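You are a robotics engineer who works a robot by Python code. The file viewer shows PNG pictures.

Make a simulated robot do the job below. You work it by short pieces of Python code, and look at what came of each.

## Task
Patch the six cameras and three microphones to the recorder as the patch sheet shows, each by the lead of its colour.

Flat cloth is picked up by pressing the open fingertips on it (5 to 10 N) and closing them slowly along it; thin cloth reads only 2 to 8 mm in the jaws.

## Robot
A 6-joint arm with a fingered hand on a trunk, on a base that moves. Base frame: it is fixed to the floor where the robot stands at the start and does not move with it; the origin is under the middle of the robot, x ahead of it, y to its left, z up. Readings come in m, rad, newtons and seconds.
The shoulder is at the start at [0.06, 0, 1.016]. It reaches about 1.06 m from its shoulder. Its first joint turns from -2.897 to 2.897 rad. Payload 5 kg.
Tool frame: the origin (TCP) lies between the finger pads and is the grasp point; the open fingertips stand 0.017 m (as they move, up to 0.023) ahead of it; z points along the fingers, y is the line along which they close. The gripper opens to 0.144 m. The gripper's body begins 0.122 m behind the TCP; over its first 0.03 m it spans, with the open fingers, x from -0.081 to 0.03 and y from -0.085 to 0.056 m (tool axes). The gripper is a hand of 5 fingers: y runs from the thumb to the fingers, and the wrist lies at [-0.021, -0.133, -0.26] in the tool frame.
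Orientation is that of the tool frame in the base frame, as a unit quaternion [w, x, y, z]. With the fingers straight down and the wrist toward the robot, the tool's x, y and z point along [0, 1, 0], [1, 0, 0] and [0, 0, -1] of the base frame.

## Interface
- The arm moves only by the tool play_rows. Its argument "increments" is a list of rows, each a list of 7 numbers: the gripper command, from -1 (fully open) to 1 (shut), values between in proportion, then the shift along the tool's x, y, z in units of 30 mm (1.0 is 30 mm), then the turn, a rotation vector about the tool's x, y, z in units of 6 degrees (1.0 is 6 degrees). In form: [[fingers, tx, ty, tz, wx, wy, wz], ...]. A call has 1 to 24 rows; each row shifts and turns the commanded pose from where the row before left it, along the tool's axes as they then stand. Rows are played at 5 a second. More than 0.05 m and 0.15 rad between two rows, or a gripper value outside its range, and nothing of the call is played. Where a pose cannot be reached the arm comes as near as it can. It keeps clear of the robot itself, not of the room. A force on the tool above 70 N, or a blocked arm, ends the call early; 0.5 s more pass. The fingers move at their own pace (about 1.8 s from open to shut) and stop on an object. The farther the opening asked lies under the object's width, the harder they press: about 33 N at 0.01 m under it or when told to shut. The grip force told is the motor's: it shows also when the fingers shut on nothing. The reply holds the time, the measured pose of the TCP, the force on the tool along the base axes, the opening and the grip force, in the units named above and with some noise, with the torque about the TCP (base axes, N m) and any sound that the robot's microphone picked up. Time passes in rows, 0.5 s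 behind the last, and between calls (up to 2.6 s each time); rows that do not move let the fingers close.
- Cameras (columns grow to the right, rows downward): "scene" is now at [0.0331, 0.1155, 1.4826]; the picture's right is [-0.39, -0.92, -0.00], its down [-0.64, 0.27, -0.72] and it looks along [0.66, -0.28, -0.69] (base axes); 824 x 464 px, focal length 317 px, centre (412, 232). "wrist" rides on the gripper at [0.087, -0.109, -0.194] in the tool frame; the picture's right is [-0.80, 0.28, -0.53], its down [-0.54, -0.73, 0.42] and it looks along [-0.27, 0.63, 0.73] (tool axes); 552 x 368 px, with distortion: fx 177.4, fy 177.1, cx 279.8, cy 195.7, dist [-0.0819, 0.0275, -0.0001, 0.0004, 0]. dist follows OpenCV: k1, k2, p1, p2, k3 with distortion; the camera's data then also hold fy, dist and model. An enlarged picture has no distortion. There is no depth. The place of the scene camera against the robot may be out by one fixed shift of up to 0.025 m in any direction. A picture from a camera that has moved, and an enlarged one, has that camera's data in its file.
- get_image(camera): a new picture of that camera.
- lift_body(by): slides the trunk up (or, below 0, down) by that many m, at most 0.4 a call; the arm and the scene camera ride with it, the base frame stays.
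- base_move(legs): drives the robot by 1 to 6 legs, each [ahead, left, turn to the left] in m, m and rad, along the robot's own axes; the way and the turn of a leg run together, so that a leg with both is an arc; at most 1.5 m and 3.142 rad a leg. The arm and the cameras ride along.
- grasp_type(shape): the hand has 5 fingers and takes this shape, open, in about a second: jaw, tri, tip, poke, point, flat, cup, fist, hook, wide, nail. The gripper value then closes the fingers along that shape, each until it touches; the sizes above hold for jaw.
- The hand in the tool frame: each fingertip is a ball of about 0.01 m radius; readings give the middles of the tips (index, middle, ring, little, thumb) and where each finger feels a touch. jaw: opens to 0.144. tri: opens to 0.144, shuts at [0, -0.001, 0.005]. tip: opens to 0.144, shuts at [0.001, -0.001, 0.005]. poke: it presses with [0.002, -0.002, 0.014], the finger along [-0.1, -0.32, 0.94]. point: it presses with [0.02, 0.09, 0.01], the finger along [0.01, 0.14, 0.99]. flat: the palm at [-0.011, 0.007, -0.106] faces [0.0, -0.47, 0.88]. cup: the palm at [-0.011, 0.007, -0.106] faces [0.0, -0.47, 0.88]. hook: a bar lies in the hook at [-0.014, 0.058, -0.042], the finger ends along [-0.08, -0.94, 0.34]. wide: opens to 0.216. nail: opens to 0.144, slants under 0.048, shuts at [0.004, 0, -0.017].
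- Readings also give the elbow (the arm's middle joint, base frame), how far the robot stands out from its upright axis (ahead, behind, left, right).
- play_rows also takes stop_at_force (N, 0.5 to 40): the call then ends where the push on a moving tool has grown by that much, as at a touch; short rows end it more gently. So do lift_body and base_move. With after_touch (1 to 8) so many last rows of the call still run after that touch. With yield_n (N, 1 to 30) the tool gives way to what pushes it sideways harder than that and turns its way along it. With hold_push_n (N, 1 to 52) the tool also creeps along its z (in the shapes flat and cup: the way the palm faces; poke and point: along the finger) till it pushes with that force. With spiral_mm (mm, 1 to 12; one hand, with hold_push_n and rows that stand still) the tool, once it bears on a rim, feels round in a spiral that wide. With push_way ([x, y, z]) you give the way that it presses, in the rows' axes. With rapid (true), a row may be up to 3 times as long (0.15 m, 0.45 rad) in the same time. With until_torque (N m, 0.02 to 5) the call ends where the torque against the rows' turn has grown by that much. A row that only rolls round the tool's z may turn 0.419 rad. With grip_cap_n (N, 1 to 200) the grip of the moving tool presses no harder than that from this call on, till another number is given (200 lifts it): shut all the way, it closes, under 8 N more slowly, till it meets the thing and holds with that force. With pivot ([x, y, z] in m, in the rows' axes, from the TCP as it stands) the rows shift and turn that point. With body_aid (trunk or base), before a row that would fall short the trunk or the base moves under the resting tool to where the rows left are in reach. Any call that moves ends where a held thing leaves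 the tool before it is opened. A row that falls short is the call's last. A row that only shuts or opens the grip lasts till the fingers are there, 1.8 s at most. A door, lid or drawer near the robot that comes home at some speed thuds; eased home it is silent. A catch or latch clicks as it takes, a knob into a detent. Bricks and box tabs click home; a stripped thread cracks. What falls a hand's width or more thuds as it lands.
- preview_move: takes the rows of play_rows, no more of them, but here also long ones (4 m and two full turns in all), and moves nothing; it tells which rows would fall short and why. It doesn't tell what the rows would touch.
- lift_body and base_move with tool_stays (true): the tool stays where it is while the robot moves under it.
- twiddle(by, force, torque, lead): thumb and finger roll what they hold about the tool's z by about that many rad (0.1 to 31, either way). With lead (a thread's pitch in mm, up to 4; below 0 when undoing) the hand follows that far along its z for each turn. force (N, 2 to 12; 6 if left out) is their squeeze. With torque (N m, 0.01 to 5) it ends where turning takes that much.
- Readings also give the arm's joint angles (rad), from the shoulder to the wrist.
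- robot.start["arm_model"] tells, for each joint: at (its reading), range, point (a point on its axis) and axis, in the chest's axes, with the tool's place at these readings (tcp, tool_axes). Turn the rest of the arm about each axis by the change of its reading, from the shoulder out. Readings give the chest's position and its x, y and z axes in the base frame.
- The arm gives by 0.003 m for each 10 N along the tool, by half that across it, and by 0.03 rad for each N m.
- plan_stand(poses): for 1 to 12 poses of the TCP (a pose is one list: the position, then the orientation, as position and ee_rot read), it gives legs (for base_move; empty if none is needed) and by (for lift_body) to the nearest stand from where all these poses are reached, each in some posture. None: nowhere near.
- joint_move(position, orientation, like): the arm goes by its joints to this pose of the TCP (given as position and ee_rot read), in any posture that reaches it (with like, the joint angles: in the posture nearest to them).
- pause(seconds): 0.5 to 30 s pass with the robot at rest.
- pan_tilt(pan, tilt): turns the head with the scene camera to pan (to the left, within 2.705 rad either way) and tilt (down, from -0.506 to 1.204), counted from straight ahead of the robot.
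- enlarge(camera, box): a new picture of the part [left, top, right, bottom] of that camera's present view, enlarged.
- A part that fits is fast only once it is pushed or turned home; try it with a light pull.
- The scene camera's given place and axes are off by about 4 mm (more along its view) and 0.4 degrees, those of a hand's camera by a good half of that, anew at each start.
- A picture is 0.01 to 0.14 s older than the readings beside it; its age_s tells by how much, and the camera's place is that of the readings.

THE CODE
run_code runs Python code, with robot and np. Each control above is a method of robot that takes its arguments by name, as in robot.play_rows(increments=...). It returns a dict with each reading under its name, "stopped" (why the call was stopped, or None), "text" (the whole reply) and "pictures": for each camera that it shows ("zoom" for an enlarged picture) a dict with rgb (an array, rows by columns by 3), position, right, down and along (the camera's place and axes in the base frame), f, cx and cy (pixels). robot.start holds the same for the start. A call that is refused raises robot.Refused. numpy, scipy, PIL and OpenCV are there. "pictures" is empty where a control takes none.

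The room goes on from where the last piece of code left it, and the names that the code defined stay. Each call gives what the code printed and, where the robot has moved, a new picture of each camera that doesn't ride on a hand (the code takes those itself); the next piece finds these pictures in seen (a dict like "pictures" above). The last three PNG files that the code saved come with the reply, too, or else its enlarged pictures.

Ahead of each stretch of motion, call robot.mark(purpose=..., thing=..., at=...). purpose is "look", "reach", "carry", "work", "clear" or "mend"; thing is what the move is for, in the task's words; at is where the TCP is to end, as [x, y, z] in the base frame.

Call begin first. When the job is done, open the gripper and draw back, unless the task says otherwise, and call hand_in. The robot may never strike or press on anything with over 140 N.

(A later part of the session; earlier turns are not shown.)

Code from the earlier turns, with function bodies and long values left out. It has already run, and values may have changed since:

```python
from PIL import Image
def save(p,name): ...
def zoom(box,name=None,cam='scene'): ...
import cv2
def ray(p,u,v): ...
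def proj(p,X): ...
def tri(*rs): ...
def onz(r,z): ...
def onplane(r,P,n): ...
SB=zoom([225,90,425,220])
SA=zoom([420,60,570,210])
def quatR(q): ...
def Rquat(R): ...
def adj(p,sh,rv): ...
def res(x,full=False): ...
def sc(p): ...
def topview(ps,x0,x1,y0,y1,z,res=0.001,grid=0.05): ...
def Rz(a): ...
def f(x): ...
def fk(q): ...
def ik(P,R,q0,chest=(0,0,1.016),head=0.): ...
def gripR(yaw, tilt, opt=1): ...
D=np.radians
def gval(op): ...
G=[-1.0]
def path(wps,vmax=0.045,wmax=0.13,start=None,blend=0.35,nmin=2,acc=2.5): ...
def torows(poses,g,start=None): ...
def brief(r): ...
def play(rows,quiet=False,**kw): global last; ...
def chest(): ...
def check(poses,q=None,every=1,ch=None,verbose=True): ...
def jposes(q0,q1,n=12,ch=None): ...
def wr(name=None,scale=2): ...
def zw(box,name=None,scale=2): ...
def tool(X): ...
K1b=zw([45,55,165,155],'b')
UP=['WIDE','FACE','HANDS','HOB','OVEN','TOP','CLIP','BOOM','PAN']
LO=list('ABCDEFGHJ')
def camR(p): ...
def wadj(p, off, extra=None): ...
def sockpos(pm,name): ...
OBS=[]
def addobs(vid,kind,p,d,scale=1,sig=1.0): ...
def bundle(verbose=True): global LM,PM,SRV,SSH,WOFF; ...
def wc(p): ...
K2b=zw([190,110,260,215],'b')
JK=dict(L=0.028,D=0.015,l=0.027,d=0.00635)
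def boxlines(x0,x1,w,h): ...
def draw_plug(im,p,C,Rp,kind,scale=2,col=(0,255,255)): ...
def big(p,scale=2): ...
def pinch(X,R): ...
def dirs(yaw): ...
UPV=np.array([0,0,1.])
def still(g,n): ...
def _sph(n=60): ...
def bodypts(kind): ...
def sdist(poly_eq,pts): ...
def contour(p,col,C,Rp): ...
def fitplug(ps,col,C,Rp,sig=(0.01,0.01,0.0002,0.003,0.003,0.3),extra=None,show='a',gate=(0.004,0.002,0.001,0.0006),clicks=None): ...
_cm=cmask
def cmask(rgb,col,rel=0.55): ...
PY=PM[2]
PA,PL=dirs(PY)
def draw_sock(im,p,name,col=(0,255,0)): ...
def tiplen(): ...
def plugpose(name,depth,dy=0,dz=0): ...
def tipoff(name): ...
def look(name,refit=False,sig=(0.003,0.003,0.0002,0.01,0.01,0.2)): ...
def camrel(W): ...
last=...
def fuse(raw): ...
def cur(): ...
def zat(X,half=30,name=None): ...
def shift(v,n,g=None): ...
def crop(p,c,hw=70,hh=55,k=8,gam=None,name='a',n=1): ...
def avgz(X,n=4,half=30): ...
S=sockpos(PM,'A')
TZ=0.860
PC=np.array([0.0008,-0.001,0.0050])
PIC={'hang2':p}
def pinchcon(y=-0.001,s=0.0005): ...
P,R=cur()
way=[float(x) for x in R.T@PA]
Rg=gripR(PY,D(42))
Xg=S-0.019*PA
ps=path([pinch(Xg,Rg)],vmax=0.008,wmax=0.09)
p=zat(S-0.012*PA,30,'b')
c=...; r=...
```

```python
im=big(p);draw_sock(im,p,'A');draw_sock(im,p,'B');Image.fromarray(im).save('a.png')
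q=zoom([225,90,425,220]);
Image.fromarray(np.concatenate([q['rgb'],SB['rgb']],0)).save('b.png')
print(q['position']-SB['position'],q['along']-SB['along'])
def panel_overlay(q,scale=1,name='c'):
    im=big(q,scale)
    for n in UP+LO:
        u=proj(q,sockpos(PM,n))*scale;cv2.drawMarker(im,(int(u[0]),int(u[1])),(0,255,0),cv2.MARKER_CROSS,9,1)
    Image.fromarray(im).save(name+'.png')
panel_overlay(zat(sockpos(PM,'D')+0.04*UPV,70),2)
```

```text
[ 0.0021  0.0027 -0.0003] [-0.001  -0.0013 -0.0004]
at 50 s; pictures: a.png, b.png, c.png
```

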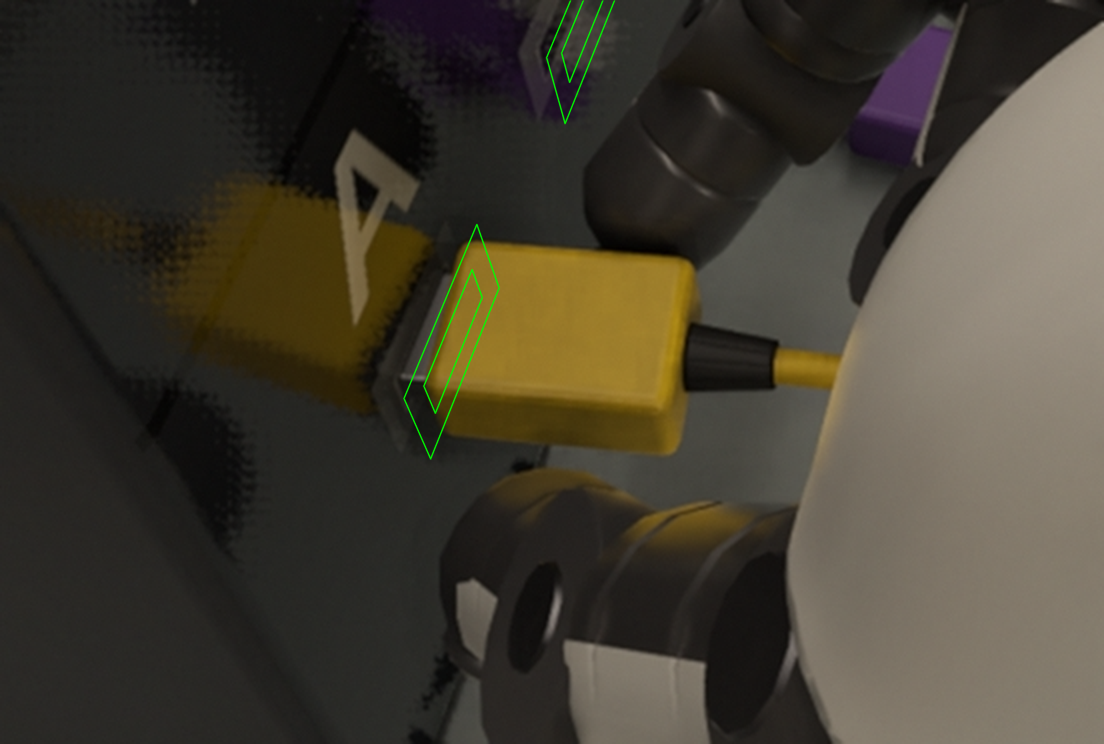

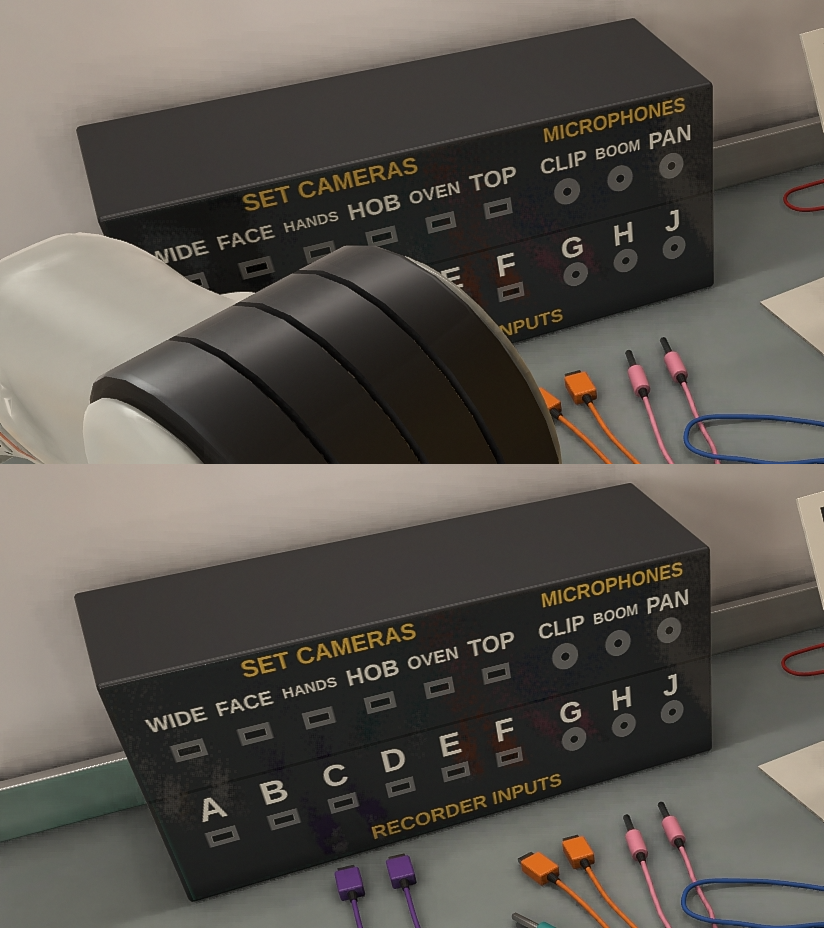

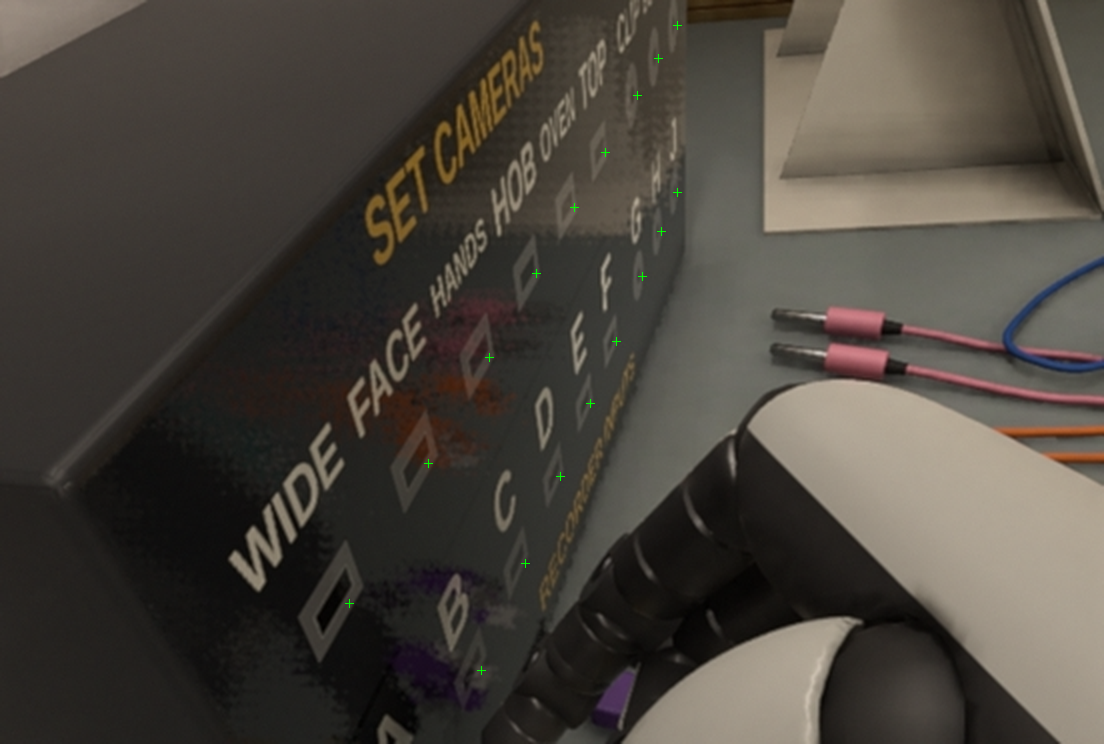

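```python
from scipy.optimize import minimize
PM0=PM.copy()
# template of the face, registered on the sockets, from the start picture
names=UP+LO;uv=np.array([[o[4],o[5]] for n in names for o in OBS if o[0]=='s0' and o[3]==n and o[2] is SB],np.float32)
def uz(n): col=names.index(n)%9;return [PM0[5]*col+(PM0[6] if col>5 else 0),PM0[4] if n in UP else PM0[3]]
Hm,_=cv2.findHomography(np.array([uz(n) for n in names],np.float32),uv)
print('homography residual',np.abs(cv2.perspectiveTransform(np.array([[uz(n) for n in names]],np.float32),Hm)[0]-uv).max())
TR=0.0005;TU=np.arange(-0.034,0.432,TR);TV=np.arange(1.054,0.866,-TR);GU,GV=np.meshgrid(TU,TV)
m=cv2.perspectiveTransform(np.stack([GU,GV],-1).astype(np.float32),Hm)
TEMP=cv2.remap(SB['rgb'],m[...,0]-0.5,m[...,1]-0.5,cv2.INTER_CUBIC)
def feat(rgb):
    g=rgb.astype(np.float32);g=np.minimum(g[...,0],g[...,1]);g=cv2.GaussianBlur(g,(0,0),1.2)
    return g-cv2.GaussianBlur(g,(0,0),7)
TF=feat(TEMP)
def facepts(pm,GU,GV): return np.stack([pm[0]+np.sin(pm[2])*GU,pm[1]-np.cos(pm[2])*GU,GV],-1)
def rect(p,pm,sl):
    X=facepts(pm,GU[sl],GV[sl]);u=proj(p,X.reshape(-1,3)).reshape(X.shape[:2]+(2,)).astype(np.float32)-0.5
    h,w=p['rgb'].shape[:2];ok=(u[...,0]>1)&(u[...,0]<w-2)&(u[...,1]>1)&(u[...,1]<h-2)
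    return cv2.remap(p['rgb'],u[...,0],u[...,1],cv2.INTER_LINEAR,borderMode=cv2.BORDER_REPLICATE),ok
def moved(pm,u0,dn,du,dyaw):
    q=pm.copy();a,l=dirs(pm[2]);X=facepts(pm,np.array(u0),np.array(0.))+a*dn+l*du;q[2]+=dyaw
    q[0]=X[0]-np.sin(q[2])*u0;q[1]=X[1]+np.cos(q[2])*u0;return q
def fitpanel(ps,name,span=(-0.06,0.16),fityaw=True,show='c',update=True):
    global PM,PY,PA,PL
    if isinstance(ps,dict): ps=[ps]
    u0=uz(name)[0];i=np.where((TU>u0+span[0])&(TU<u0+span[1]))[0];sl=(slice(None),slice(i[0],i[-1]));T=np.clip(TF[sl],-25,25)
    def score(x):
        pm=moved(PM,u0,x[0]/1000,x[1]/1000,x[2]/150 if fityaw else 0);s=0
        for p in ps:
            im,ok=rect(p,pm,sl);F=np.clip(feat(im),-20,20)*ok;s+=(F*T).sum()/np.sqrt((F*F).sum()*(T*T*ok).sum()+1e-6)
        return -s/len(ps)
    g=[(score([dn,du,0]),dn,du) for dn in np.arange(-3,6.1,0.75) for du in(-1.5,0,1.5)];_,dn,du=min(g)
    s=minimize(score,[dn,du,0],method='Nelder-Mead',options=dict(xatol=0.03,fatol=1e-4,initial_simplex=np.array([dn,du,0])+np.r_[np.zeros((1,3)),np.eye(3)*0.6]))
    pm=moved(PM,u0,s.x[0]/1000,s.x[1]/1000,s.x[2]/150 if fityaw else 0)
    print('panel fit at',name,'back %.1f left %.1f mm, yaw %.2f deg, corr %.2f'%(s.x[0],s.x[1],np.degrees(pm[2]),-s.fun))
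    if show:
        im,ok=rect(ps[0],pm,sl);im=np.clip(im*1.5,0,255).astype(np.uint8);e=cv2.Canny(cv2.GaussianBlur(TEMP[sl],(0,0),1),40,90)>0;im[e]=(0,255,0)
        Image.fromarray(im).resize((im.shape[1]*2,im.shape[0]*2)).save(show+'.png')
    if update: PM=pm;PY=PM[2];PA,PL=dirs(PY)
    return pm
Image.fromarray(TEMP).save('b.png')
for k,pp in (('A',wc(K2b)),('F',wc(K1b))): fitpanel(pp,k,span=(-0.1,0.16),update=False,show=None)
pz=zat(sockpos(PM,'C')+0.04*UPV,65)
fitpanel(pz,'A',span=(-0.06,0.3))
```

```text
homography residual 0.60824585
panel fit at A back 1.2 left -1.9 mm, yaw 4.88 deg, corr 0.91
panel fit at F back 0.4 left 0.1 mm, yaw 4.95 deg, corr 0.95
panel fit at A back 4.0 left -0.0 mm, yaw 4.62 deg, corr 0.77
at 50 s; pictures: b.png, c.png
```

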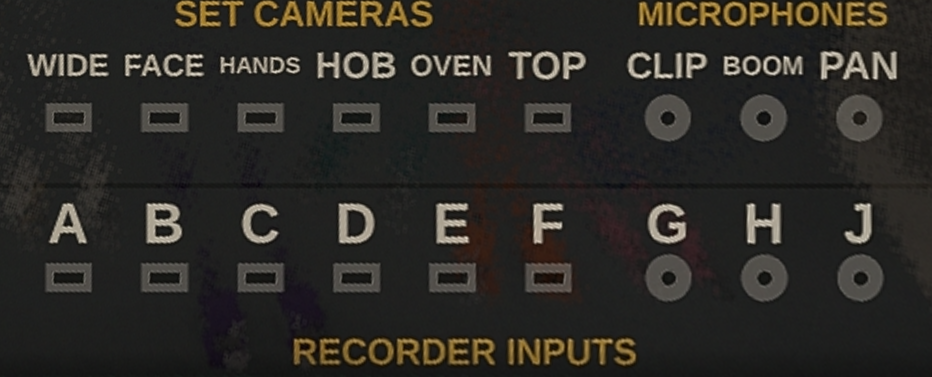

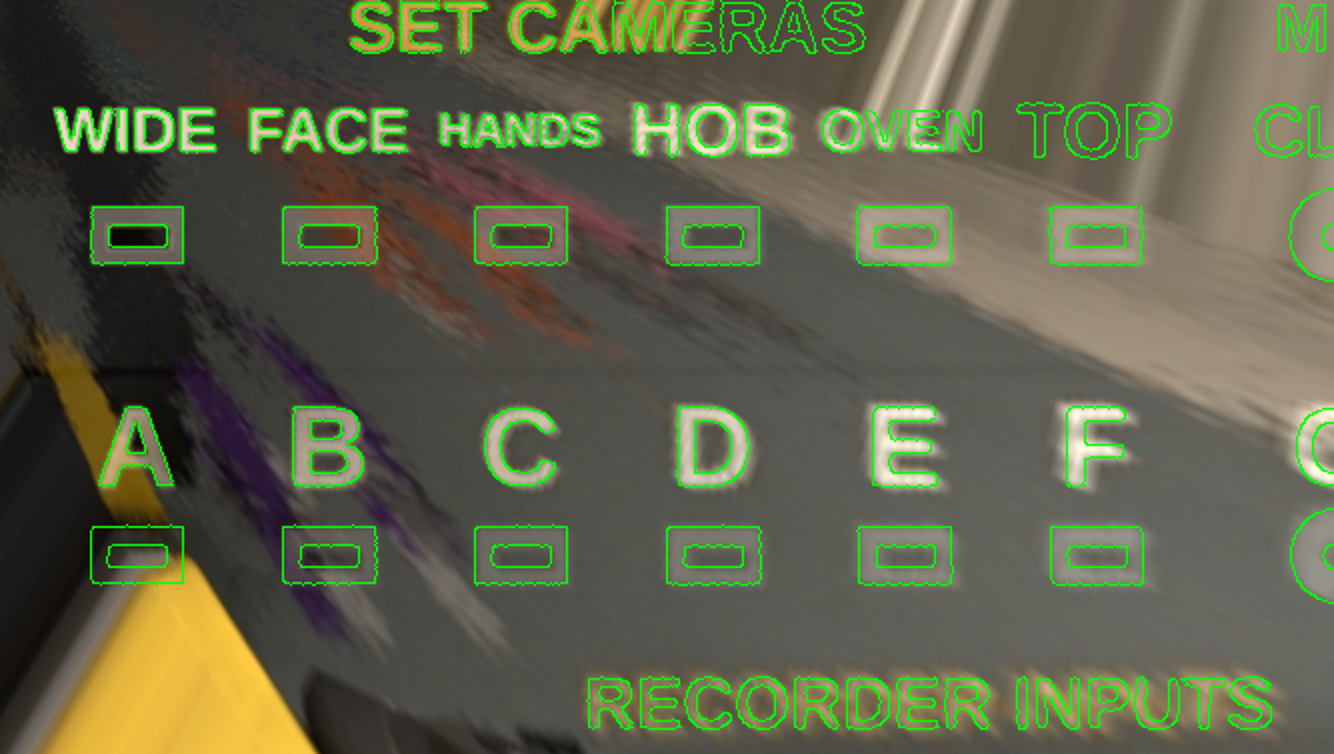

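```python
S=sockpos(PM,'A')
robot.mark(purpose='work',thing='push yellow plug home in input A',at=list(map(float,S-PA*0.02)))
r_=play(shift(PA*0.001,1,gval(0.024))+still(1,2),grip_cap_n=15)
def state(name):
    P,R=cur();B=np.array([PA,PL,UPV]);t=np.array(last['fingertips'])
    print('pinch-socket',(B@(P+R@PC-sockpos(PM,name))*1000).round(1),'F',(B@np.array(last['ft_force'])).round(1),'T',last['ft_torque'],'grip',last['finger_force'],'op',last['opening'],'tips',t[0],t[4],[l for l in last['text'].split('\n') if 'sound' in l or 'click' in l or 'heard' in l])
state('A')
for i in range(4):
    r_=play(shift(PA*0.0018,1),quiet=True);state('A')
    if -np.array(last['ft_force'])@PA>9 or r_['stopped']: break
print(r_['text'])
p=zat(S-0.012*PA,30,'b')
```

```text
t 52.1 | position [0.8275, 0.2076, 0.9186] | ee_rot [-0.016, 0.933, 0.041, 0.356] | ft_force [-0.5, -0.5, -0.6] | ft_torque [-0.04, 0.01, -0.03] | opening 0.0217 | finger_force 15.1 | joint angles [-0.518, 0.74, 0.0, 1.302, -1.415, 1.26, 2.443]
   > mean force: [-1.53, -1.18, -0.05]
   > touch: [[0.0013, 0.0108, 0.0054], -, -, -, [0.0008, -0.0094, 0.0034]]
   > joints allow a turn about the tool's z of: [1.745, -1.396]
   tips [0.0014, 0.0177, 0.0049] [-0.0005, -0.0177, 0.0024] stopped: None
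pinch-socket [-22.1  -0.6  -0.3] F [-0.5 -0.5 -0.6] T [-0.04, 0.01, -0.03] grip 15.1 op 0.0217 tips [0.0014 0.0177 0.0049] [-0.0005 -0.0177  0.0024] []
pinch-socket [-21.4   0.1  -1.6] F [-4.3 -0.8  0.8] T [-0.01, 0.02, -0.03] grip 14.5 op 0.0217 tips [0.0014 0.0177 0.0049] [-0.0005 -0.0177  0.0024] []
pinch-socket [-21.5  -0.9  -1.6] F [-7.8 -1.5  1. ] T [-0.01, 0.0, -0.02] grip 15.2 op 0.0216 tips [0.0014 0.0177 0.0049] [-0.0015 -0.0183  0.0029] []
pinch-socket [-19.7  -1.   -2. ] F [-10.8  -1.1   1.9] T [-0.01, 0.0, -0.03] grip 14.8 op 0.0216 tips [0.0014 0.0177 0.0049] [-0.0014 -0.0171  0.0032] []
t: 53.6
position: [0.8299, 0.2074, 0.9169]
ee_rot: [-0.016, 0.934, 0.04, 0.355]
ft_force: [-10.7, -2.0, 1.9]
ft_torque: [-0.01, 0.0, -0.03]
opening: 0.0216
finger_force: 14.8
shape: tip
fingertips: [[0.0014, 0.0177, 0.0049], [-0.0113, -0.0046, -0.0831], [-0.0357, -0.0071, -0.0922], [-0.0525, -0.0077, -0.1005], [-0.0014, -0.0171, 0.0032]]
touch: [[-0.0004, 0.0105, 0.0045], -, -, -, [-0.0011, -0.0087, 0.0025]]
joint angles: [-0.515, 0.75, 0.0, 1.286, -1.412, 1.264, 2.433]
elbow: [0.295, 0.1353, 1.2487]
joints allow a turn about the tool's z of: [1.745, -1.396]
trunk travel left (down, up): [-0.425, 0.165]
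robot x, y, heading: [-0.0026, -0.002, -0.002]
stands out: [0.851, 0.319, 0.389, 0.319]
chest position: [0.0008, 0.0008, 1.0156]
chest axes: [[1.0, 0.0, -0.0007], [0.0, 1.0, -0.0011], [0.0007, 0.0011, 1.0]]
head pan, tilt: [-0.401, 0.766]
at 54 s; pictures: scene, b.png
```

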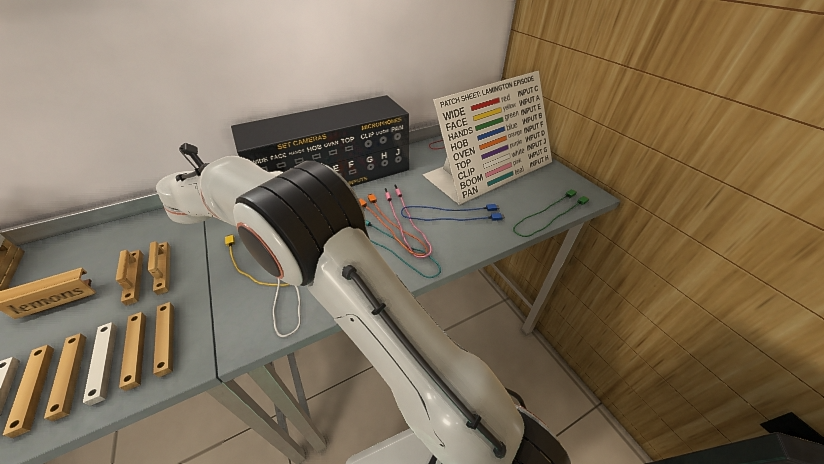

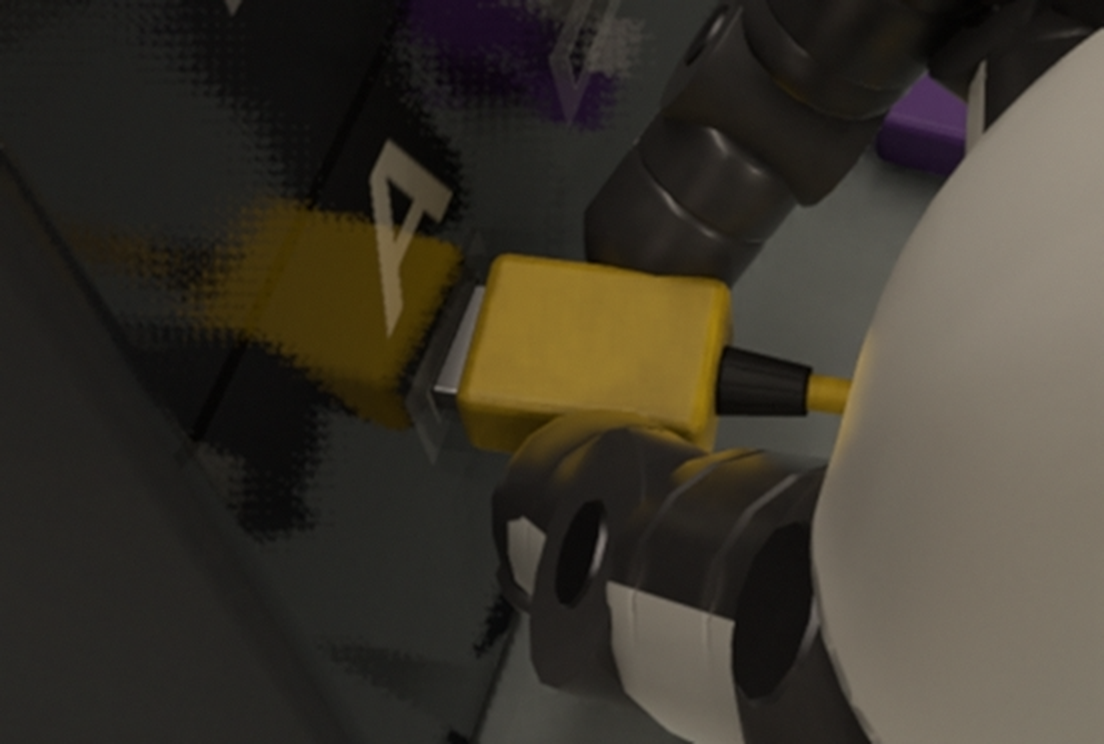

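```python
for v in (PL*0.0012+UPV*0.0005,PL*0.0012+UPV*0.0005):
    r_=play(shift(v,1),quiet=True);state('A')
p=zat(S-0.012*PA,30,'a')
```

```text
pinch-socket [-19.4  -1.   -2. ] F [-10.4  -2.    0.5] T [-0.01, 0.02, -0.07] grip 15.0 op 0.0222 tips [0.0014 0.0177 0.0049] [-0.0014 -0.0171  0.0032] []
pinch-socket [-19.5   0.7  -1.4] F [-8.4 -3.8  0.5] T [0.0, -0.03, -0.07] grip 14.9 op 0.0222 tips [0.0014 0.0177 0.0049] [-0.0003 -0.0174  0.0026] []
at 55 s; pictures: scene, a.png
```

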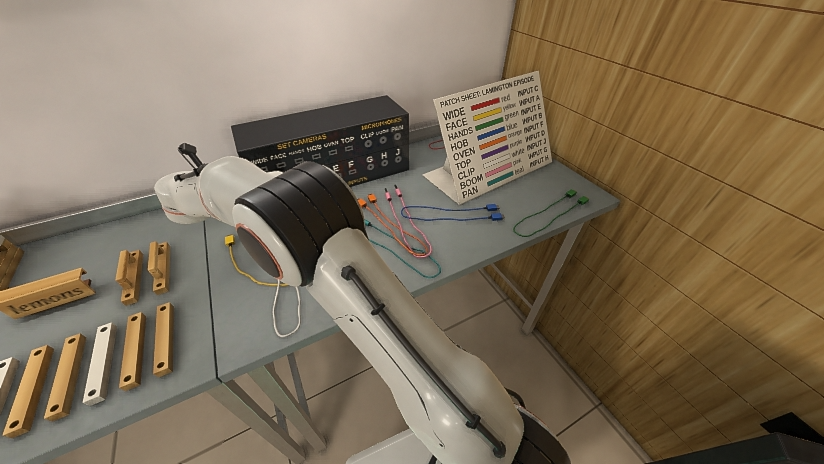

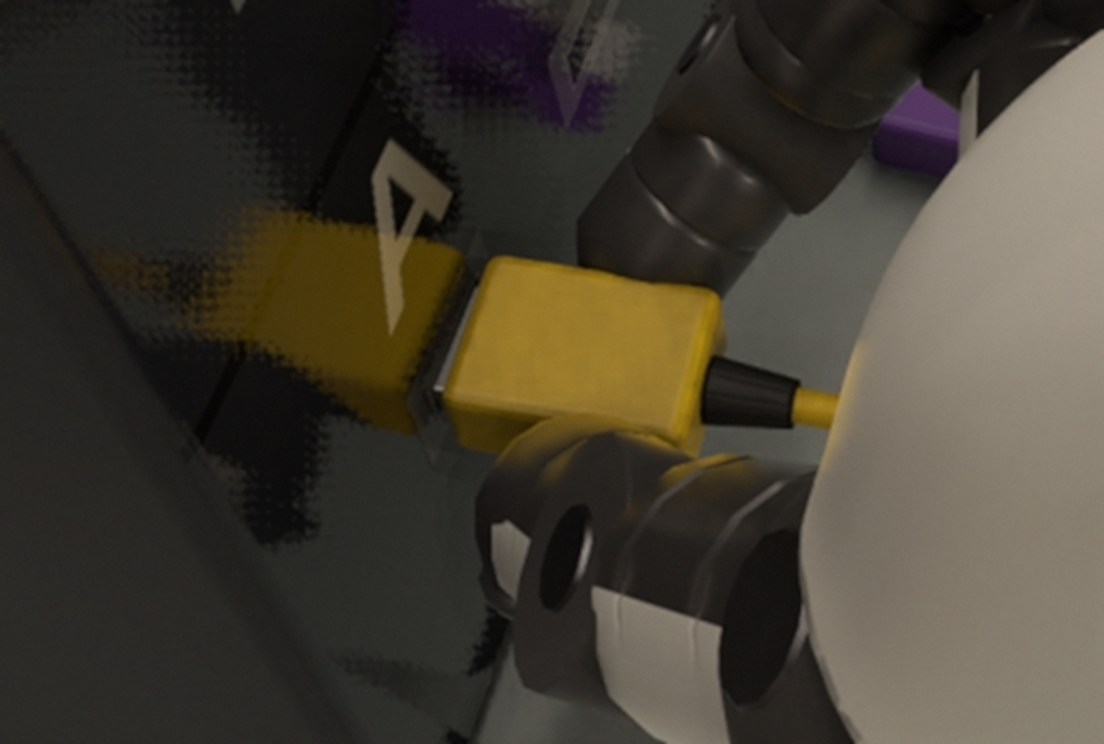

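```python
for i in range(4):
    r_=play(shift(PA*0.0015,1),quiet=True,grip_cap_n=18);state('A')
    if -np.array(last['ft_force'])@PA>13 or r_['stopped']: break
print([k for k in r_.keys()])
p=zat(S-0.012*PA,30,'a')
```

```text
pinch-socket [-19.    1.2  -1. ] F [-10.8  -2.4   0.6] T [-0.02, -0.01, -0.08] grip 17.8 op 0.0208 tips [0.0014 0.0177 0.0049] [-0.0003 -0.0174  0.0026] ['heard: snap']
pinch-socket [-18.1   1.   -0.6] F [-12.7  -3.2   1.3] T [-0.03, -0.02, -0.08] grip 18.6 op 0.0208 tips [0.0014 0.0177 0.0049] [-0.0003 -0.0174  0.0026] []
pinch-socket [-17.7   2.3  -0.7] F [-14.2  -0.4   2.5] T [-0.03, 0.03, -0.07] grip 18.2 op 0.0208 tips [0.0014 0.0177 0.0049] [-0.0003 -0.0174  0.0026] []
['stopped', 'text', 't', 'position', 'ee_rot', 'ft_force', 'ft_torque', 'opening', 'finger_force', 'shape', 'fingertips', 'touch', 'joint angles', 'elbow', "joints allow a turn about the tool's z of", 'trunk travel left (down, up)', 'robot x, y, heading', 'stands out', 'chest position', 'chest axes', 'head pan, tilt', 'pictures']
at 56 s; pictures: scene, a.png
```

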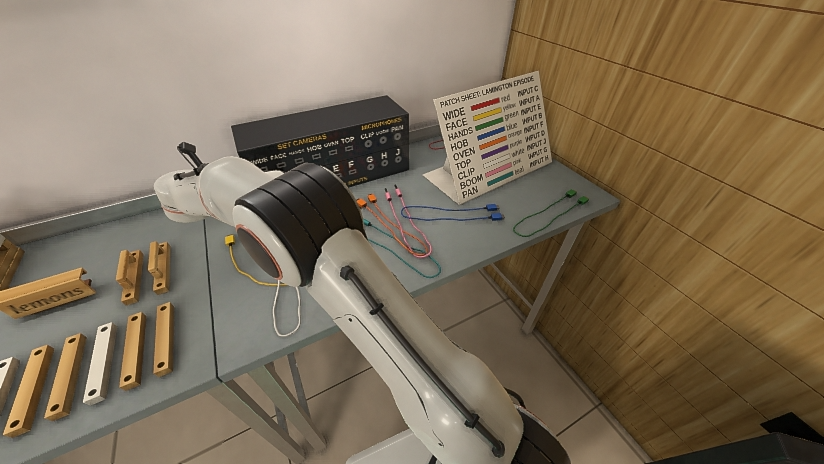

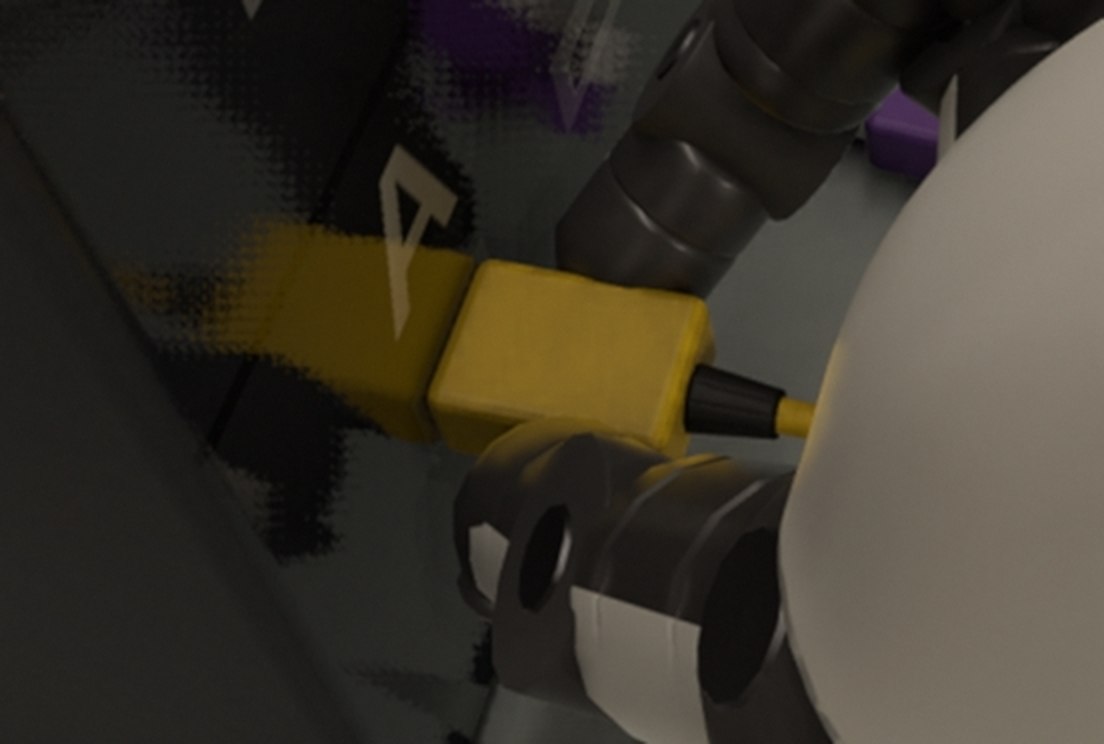

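```python
r_=play(shift(-PA*0.006,2),quiet=True);state('A')
for i in range(4):
    if np.array(last['ft_force'])@PA>1.5: break
    r_=play(shift(-PA*0.0015,1),quiet=True);state('A')
p=zat(S-0.012*PA,30,'a')
```

```text
pinch-socket [-18.4   1.2  -1.7] F [-2.5 -0.9  0.5] T [-0.03, 0.02, -0.01] grip 18.2 op 0.0208 tips [0.0014 0.0177 0.0049] [ 0.0014 -0.017   0.0028] []
pinch-socket [-18.9   1.1  -1.5] F [0.3 0.8 0.7] T [-0.03, 0.02, -0.01] grip 17.9 op 0.0208 tips [0.0014 0.0177 0.0049] [ 0.0005 -0.0181  0.0032] []
pinch-socket [-19.7   0.4  -0. ] F [ 4.7 -1.2 -0.6] T [-0.06, 0.01, -0.01] grip 18.0 op 0.0211 tips [0.0014 0.0177 0.0049] [ 0.0022 -0.0181  0.0032] []
at 58 s; pictures: scene, a.png
```

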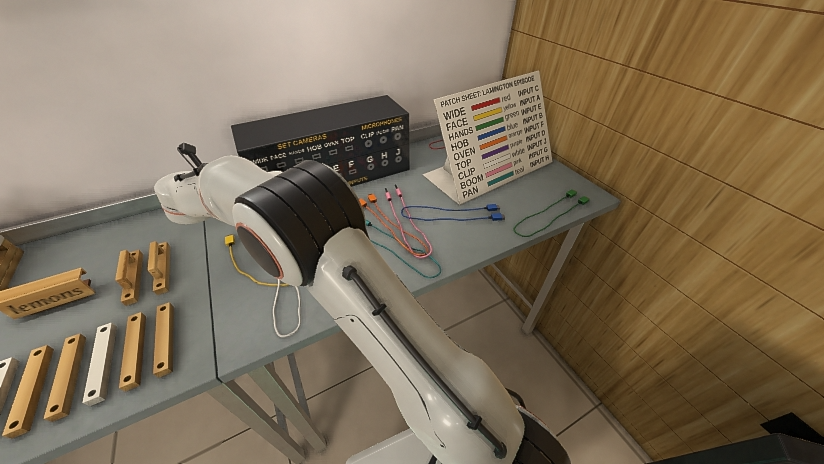

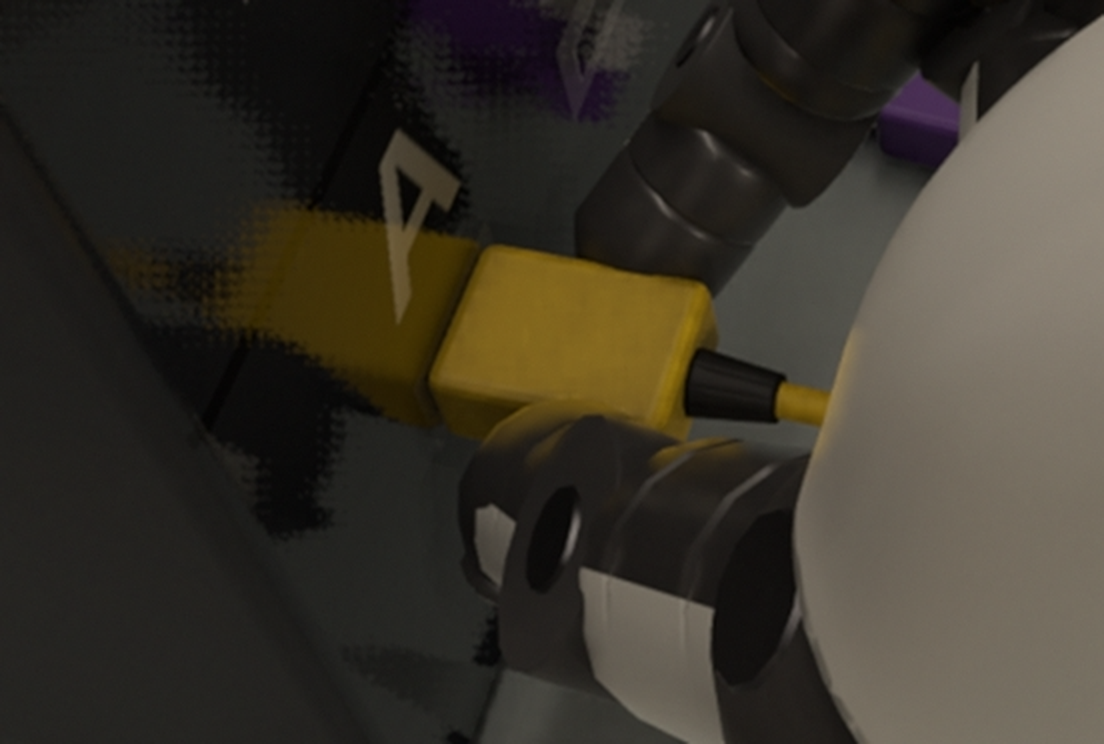

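```python
TILT=D(38)
PLUG={}
robot.mark(purpose='clear',thing='yellow plug in input A',at=[0.78,0.2,0.97])
r_=play(shift(PA*0.0015,1)+still(gval(0.027),1),quiet=True)
yaw=D(-6);a,lf=dirs(yaw);Rg=gripR(yaw,TILT);C=np.array([0.772,-0.102,TZ+0.0075])
P,R=cur()
robot.mark(purpose='reach',thing='pink lead, left plug',at=list(map(float,C+[0,0,0.01])))
ps=path([(P-0.045*PA+0.055*UPV,R),pinch(C-0.035*a+0.1*UPV+0.06*lf,Rg),pinch(C-0.03*a+0.055*UPV,Rg)],vmax=0.04)
check(ps,every=4)
r_=play(torows(ps,gval(0.025)))
W=wr('c')
p=zat(C,45)
c,r=fitplug(p,'pink',C,Rz(yaw),sig=(0.01,0.01,0.0001,0.001,0.001,0.3))
```

```text
0 [0.82  0.208 0.93 ] [-0.52  0.71  0.    1.32 -1.41  1.27  2.43] e0.0000 dj0.04 elb [0.29 0.13 1.26] wr [0.62 0.32 1.11]
4 [0.769 0.118 0.973] [-0.44  0.47  0.    1.59 -1.4   1.25  2.43] e0.0000 dj0.06 elb [0.24 0.08 1.31] wr [0.58 0.25 1.16]
8 [ 0.742 -0.031  0.969] [-0.22  0.35  0.    1.76 -1.38  1.14  2.42] e0.0000 dj0.06 elb [0.21 0.04 1.34] wr [0.58 0.12 1.16]
11 [ 0.738 -0.099  0.926] [-0.1   0.37  0.    1.84 -1.43  0.98  2.53] e0.0000 dj0.03 elb [0.23 0.02 1.33] wr [0.58 0.05 1.12]
t 62.8 | position [0.736, -0.0985, 0.9247] | ee_rot [0.017, 0.943, -0.05, 0.328] | ft_force [0.0, 0.3, -0.6] | ft_torque [-0.03, 0.01, -0.03] | opening 0.0276 | finger_force 0.1 | joint angles [-0.103, 0.365, 0.0, 1.852, -1.442, 0.984, 2.555]
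   > joints allow a turn about the tool's z of: [2.269, -1.047]
   tips [0.001, 0.0242, 0.006] [0.0001, -0.024, 0.0039] stopped: None
pink centre [ 0.7711 -0.1054  0.8675] yaw,pitch(down+),roll [-6.9 -0.   0. ] n [181] rms mm [0.09] moved mm [-0.5 -3.5 -0. ]
at 63 s; pictures: scene, c.png, a.png
```

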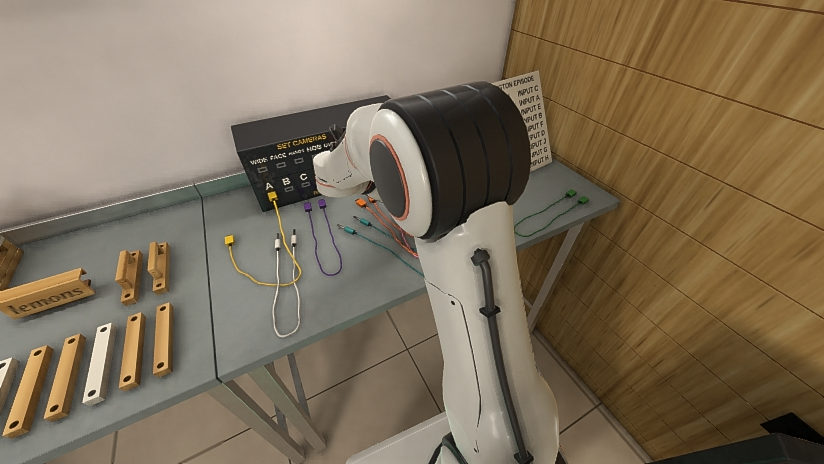

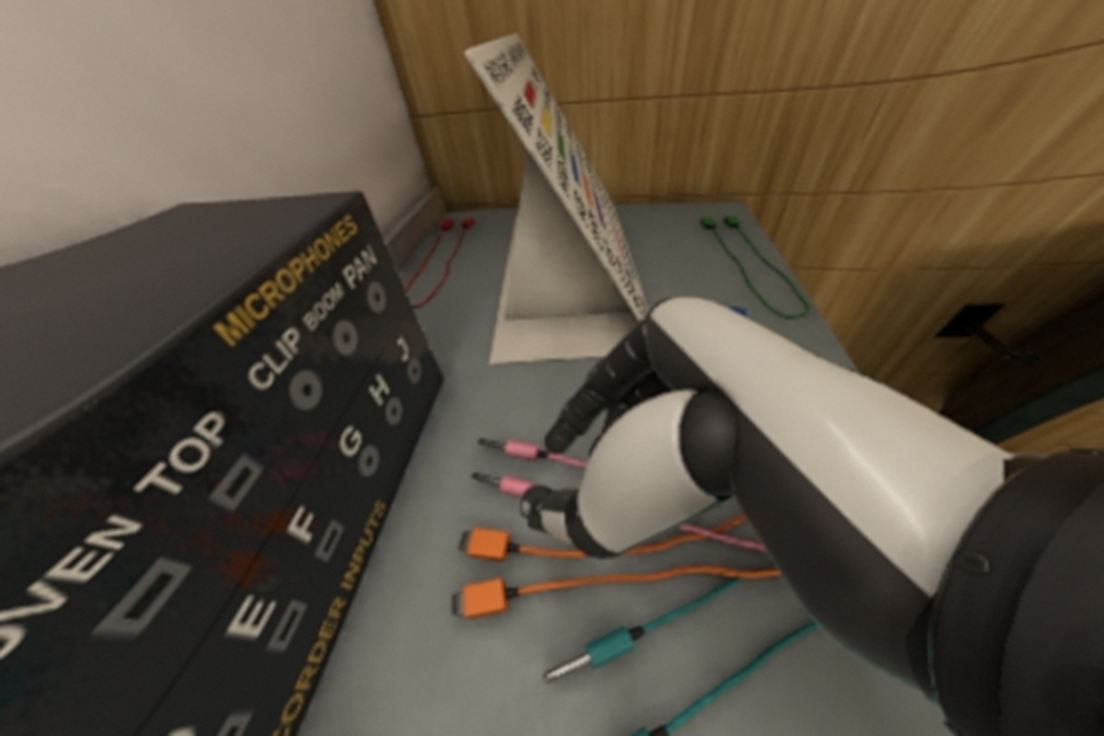

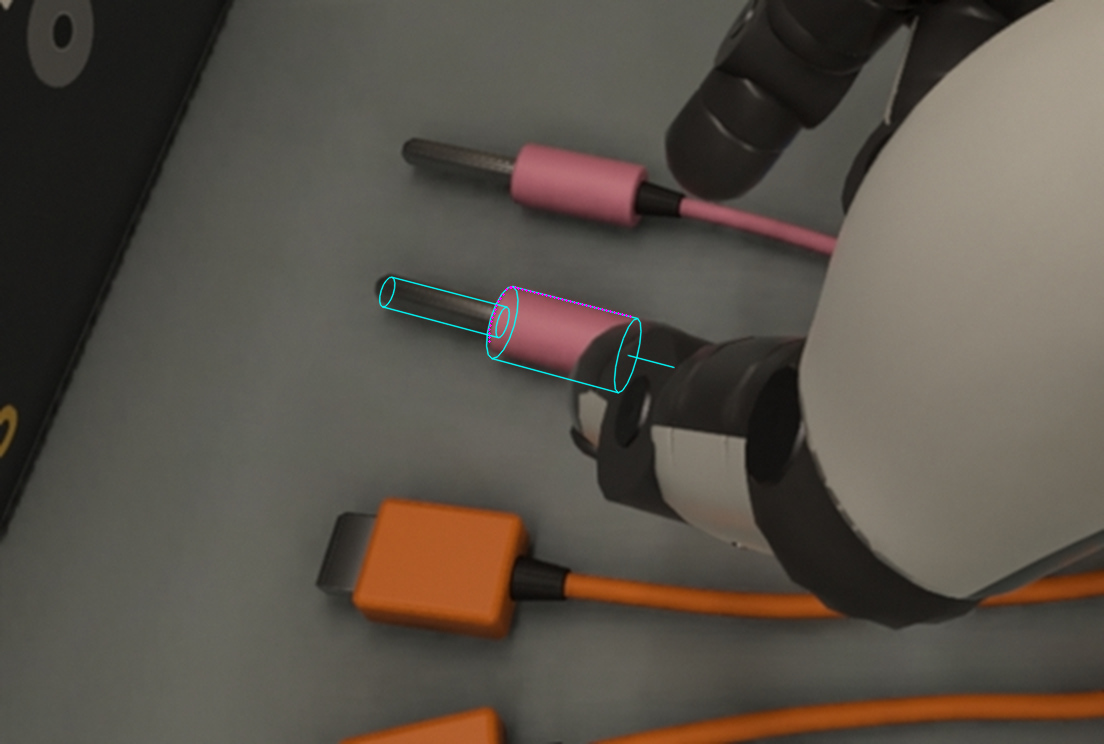

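```python
PLUG['pinkL']=(c,r);PIC['pink_hover']=p
c2,r2=fitplug(p,'pink',np.array([0.778,-0.14,TZ+0.0075]),Rz(D(-6)),sig=(0.01,0.01,0.0001,0.001,0.001,0.3));PLUG['pinkR']=(c2,r2)
RZ=wc(fuse(zw([190,80,280,160],'b')));SZ=wc(fuse(zw([200,0,380,190],'c')))
fitpanel(zat(sockpos(PM,'G')+0.04*UPV,80),'G',span=(-0.12,0.13),show=None,update=False)
```

```text
pink centre [ 0.7768 -0.1411  0.8675] yaw,pitch(down+),roll [-5.3 -0.   0. ] n [165] rms mm [0.08] moved mm [-1.  -1.2 -0. ]
panel fit at G back -1.5 left 0.1 mm, yaw 4.87 deg, corr 0.94
at 63 s; pictures: a.png, b.png, c.png
```

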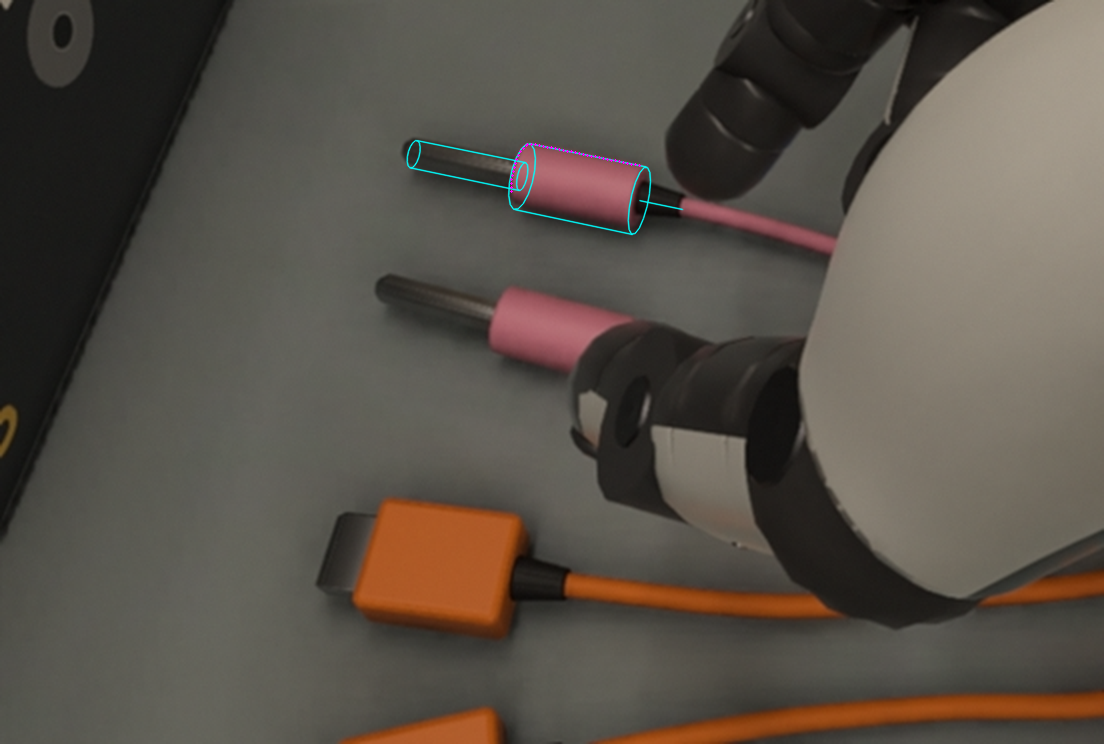

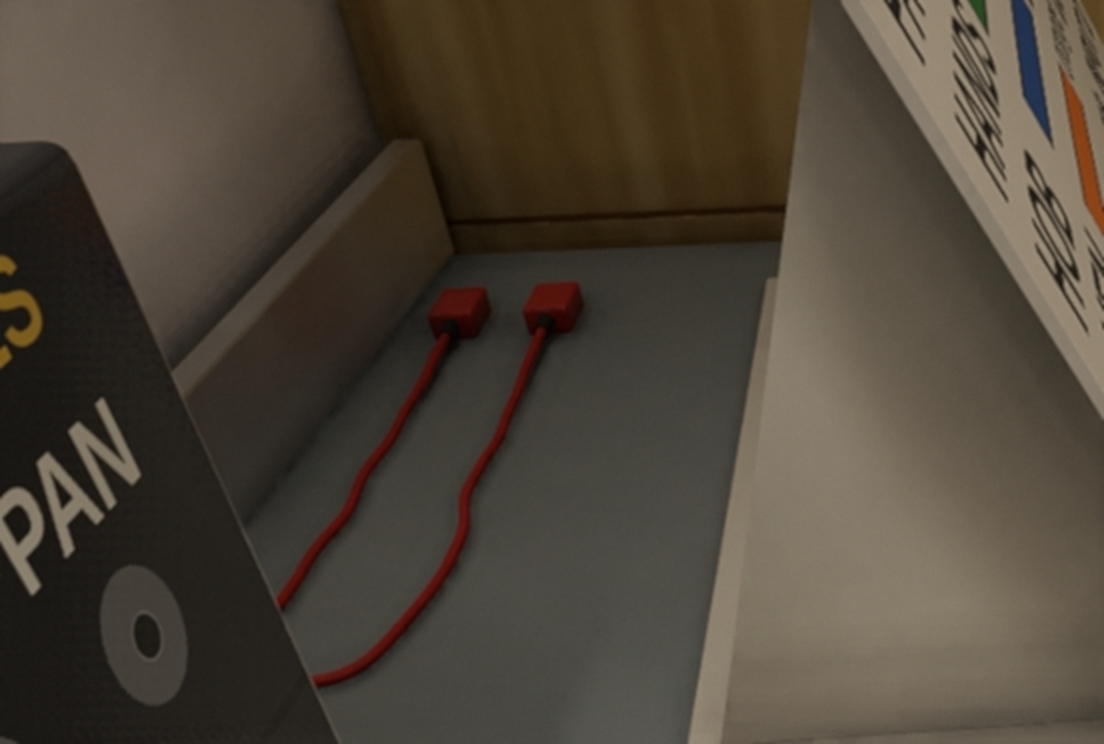

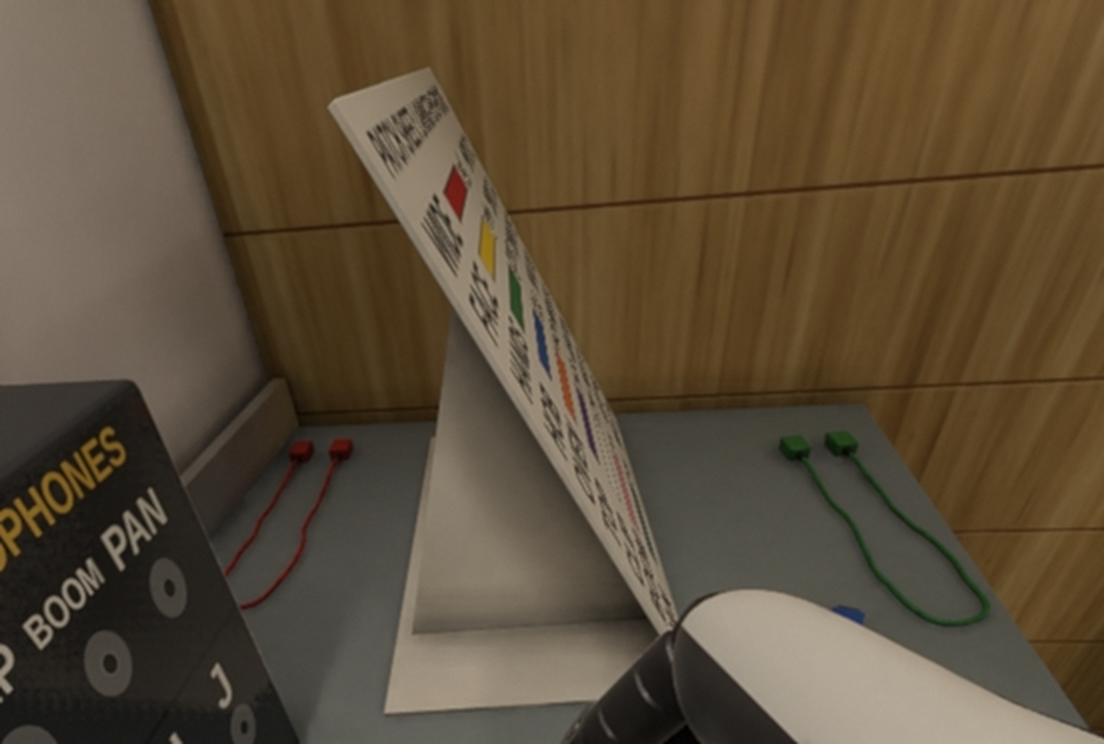

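```python
JK.update(D=0.014,L=0.028,l=0.028)
REL=[0.4]
def cmask(rgb,col):
    m=_cm(rgb,col)
    if col=='white' or m.sum()==0: return m
    v=cv2.GaussianBlur(rgb,(0,0),0.7).max(2);e=cv2.erode(m,np.ones((15,15),np.uint8))
    ref=np.percentile(v[e>0],70) if e.sum() else np.percentile(v[m>0],80)
    return (m&(v>(0.55 if col=='yellow' else REL[0])*ref)).astype(np.uint8)
PLUG['pinkR']=fitplug(p,'pink',np.array([0.778,-0.14,TZ+0.007]),Rz(D(-6)),sig=(0.01,0.01,0.0001,0.001,0.001,0.3),show='b')
PLUG['pinkL']=fitplug(p,'pink',np.array([0.771,-0.105,TZ+0.007]),Rz(D(-6)),sig=(0.01,0.01,0.0001,0.001,0.001,0.3))
for nm,uv,z in (('red near',(556,293),.012),('red far',(463,298),.012),('red near relief',(543,328),.006),('corner',(455,254),0),('foot far',(768,280),.003),('edge',(778,241),0),('splash base',(250,522),0)):
    print(nm,onz(ray(RZ,uv[0]/2,uv[1]/2),TZ+z))
for nm,uv,z in (('green1',(793,442),.012),('green2',(841,438),.012),('table corner',(866,405),0),('footL',(386,712),.003)):
    print(nm,onz(ray(SZ,uv[0]/2,uv[1]/2),TZ+z))
print('sheet TL',tri(ray(SZ,333/2,103/2),ray(sc(SA),220,123)),'TR',tri(ray(SZ,429/2,68/2),ray(sc(SA),546,33)))
print('sheet BL',onz(ray(sc(SA),301,446),TZ),'BR',onz(ray(sc(SA),587,315),TZ))
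print('splash top',tri(ray(RZ,416/2,140/2),(np.append(onz(ray(RZ,455/2,254/2),TZ)[:2],0),UPV)))
```

```text
pink centre [ 0.7773 -0.1425  0.867 ] yaw,pitch(down+),roll [-2.6  0.   0. ] n [264] rms mm [0.36] moved mm [-0.4 -2.6 -0. ]
pink centre [ 0.7715 -0.1063  0.867 ] yaw,pitch(down+),roll [-7.3  0.   0. ] n [265] rms mm [0.23] moved mm [ 0.6 -1.2 -0. ]
red near [ 1.0104 -0.6282  0.872 ]
red far [ 1.0516 -0.623   0.872 ]
red near relief [ 1.0102 -0.6073  0.866 ]
corner [ 1.0932 -0.7026  0.86  ]
foot far [ 0.9262 -0.6641  0.863 ]
edge [ 0.9359 -0.7158  0.86  ]
splash base [ 1.0704 -0.4545  0.86  ]
green1 [ 0.573  -0.6306  0.872 ]
green2 [ 0.531  -0.6392  0.872 ]
table corner [ 0.4882 -0.7509  0.86  ]
footL [ 0.8445 -0.2541  0.863 ]
sheet TL (array([ 0.8044, -0.2605,  1.1242]), [0.0001450986377830919, 0.00014509863778306207]) TR (array([ 0.8851, -0.6729,  1.1243]), [0.0007634749610425534, 0.0007634749610423881])
sheet BL [ 0.6632 -0.2933  0.86  ] BR [ 0.7433 -0.7076  0.86  ]
splash top (array([ 1.0941, -0.7021,  0.9096]), [0.0010413817071214745, 0.0010413817071213667])
at 63 s; pictures: b.png, a.png
```

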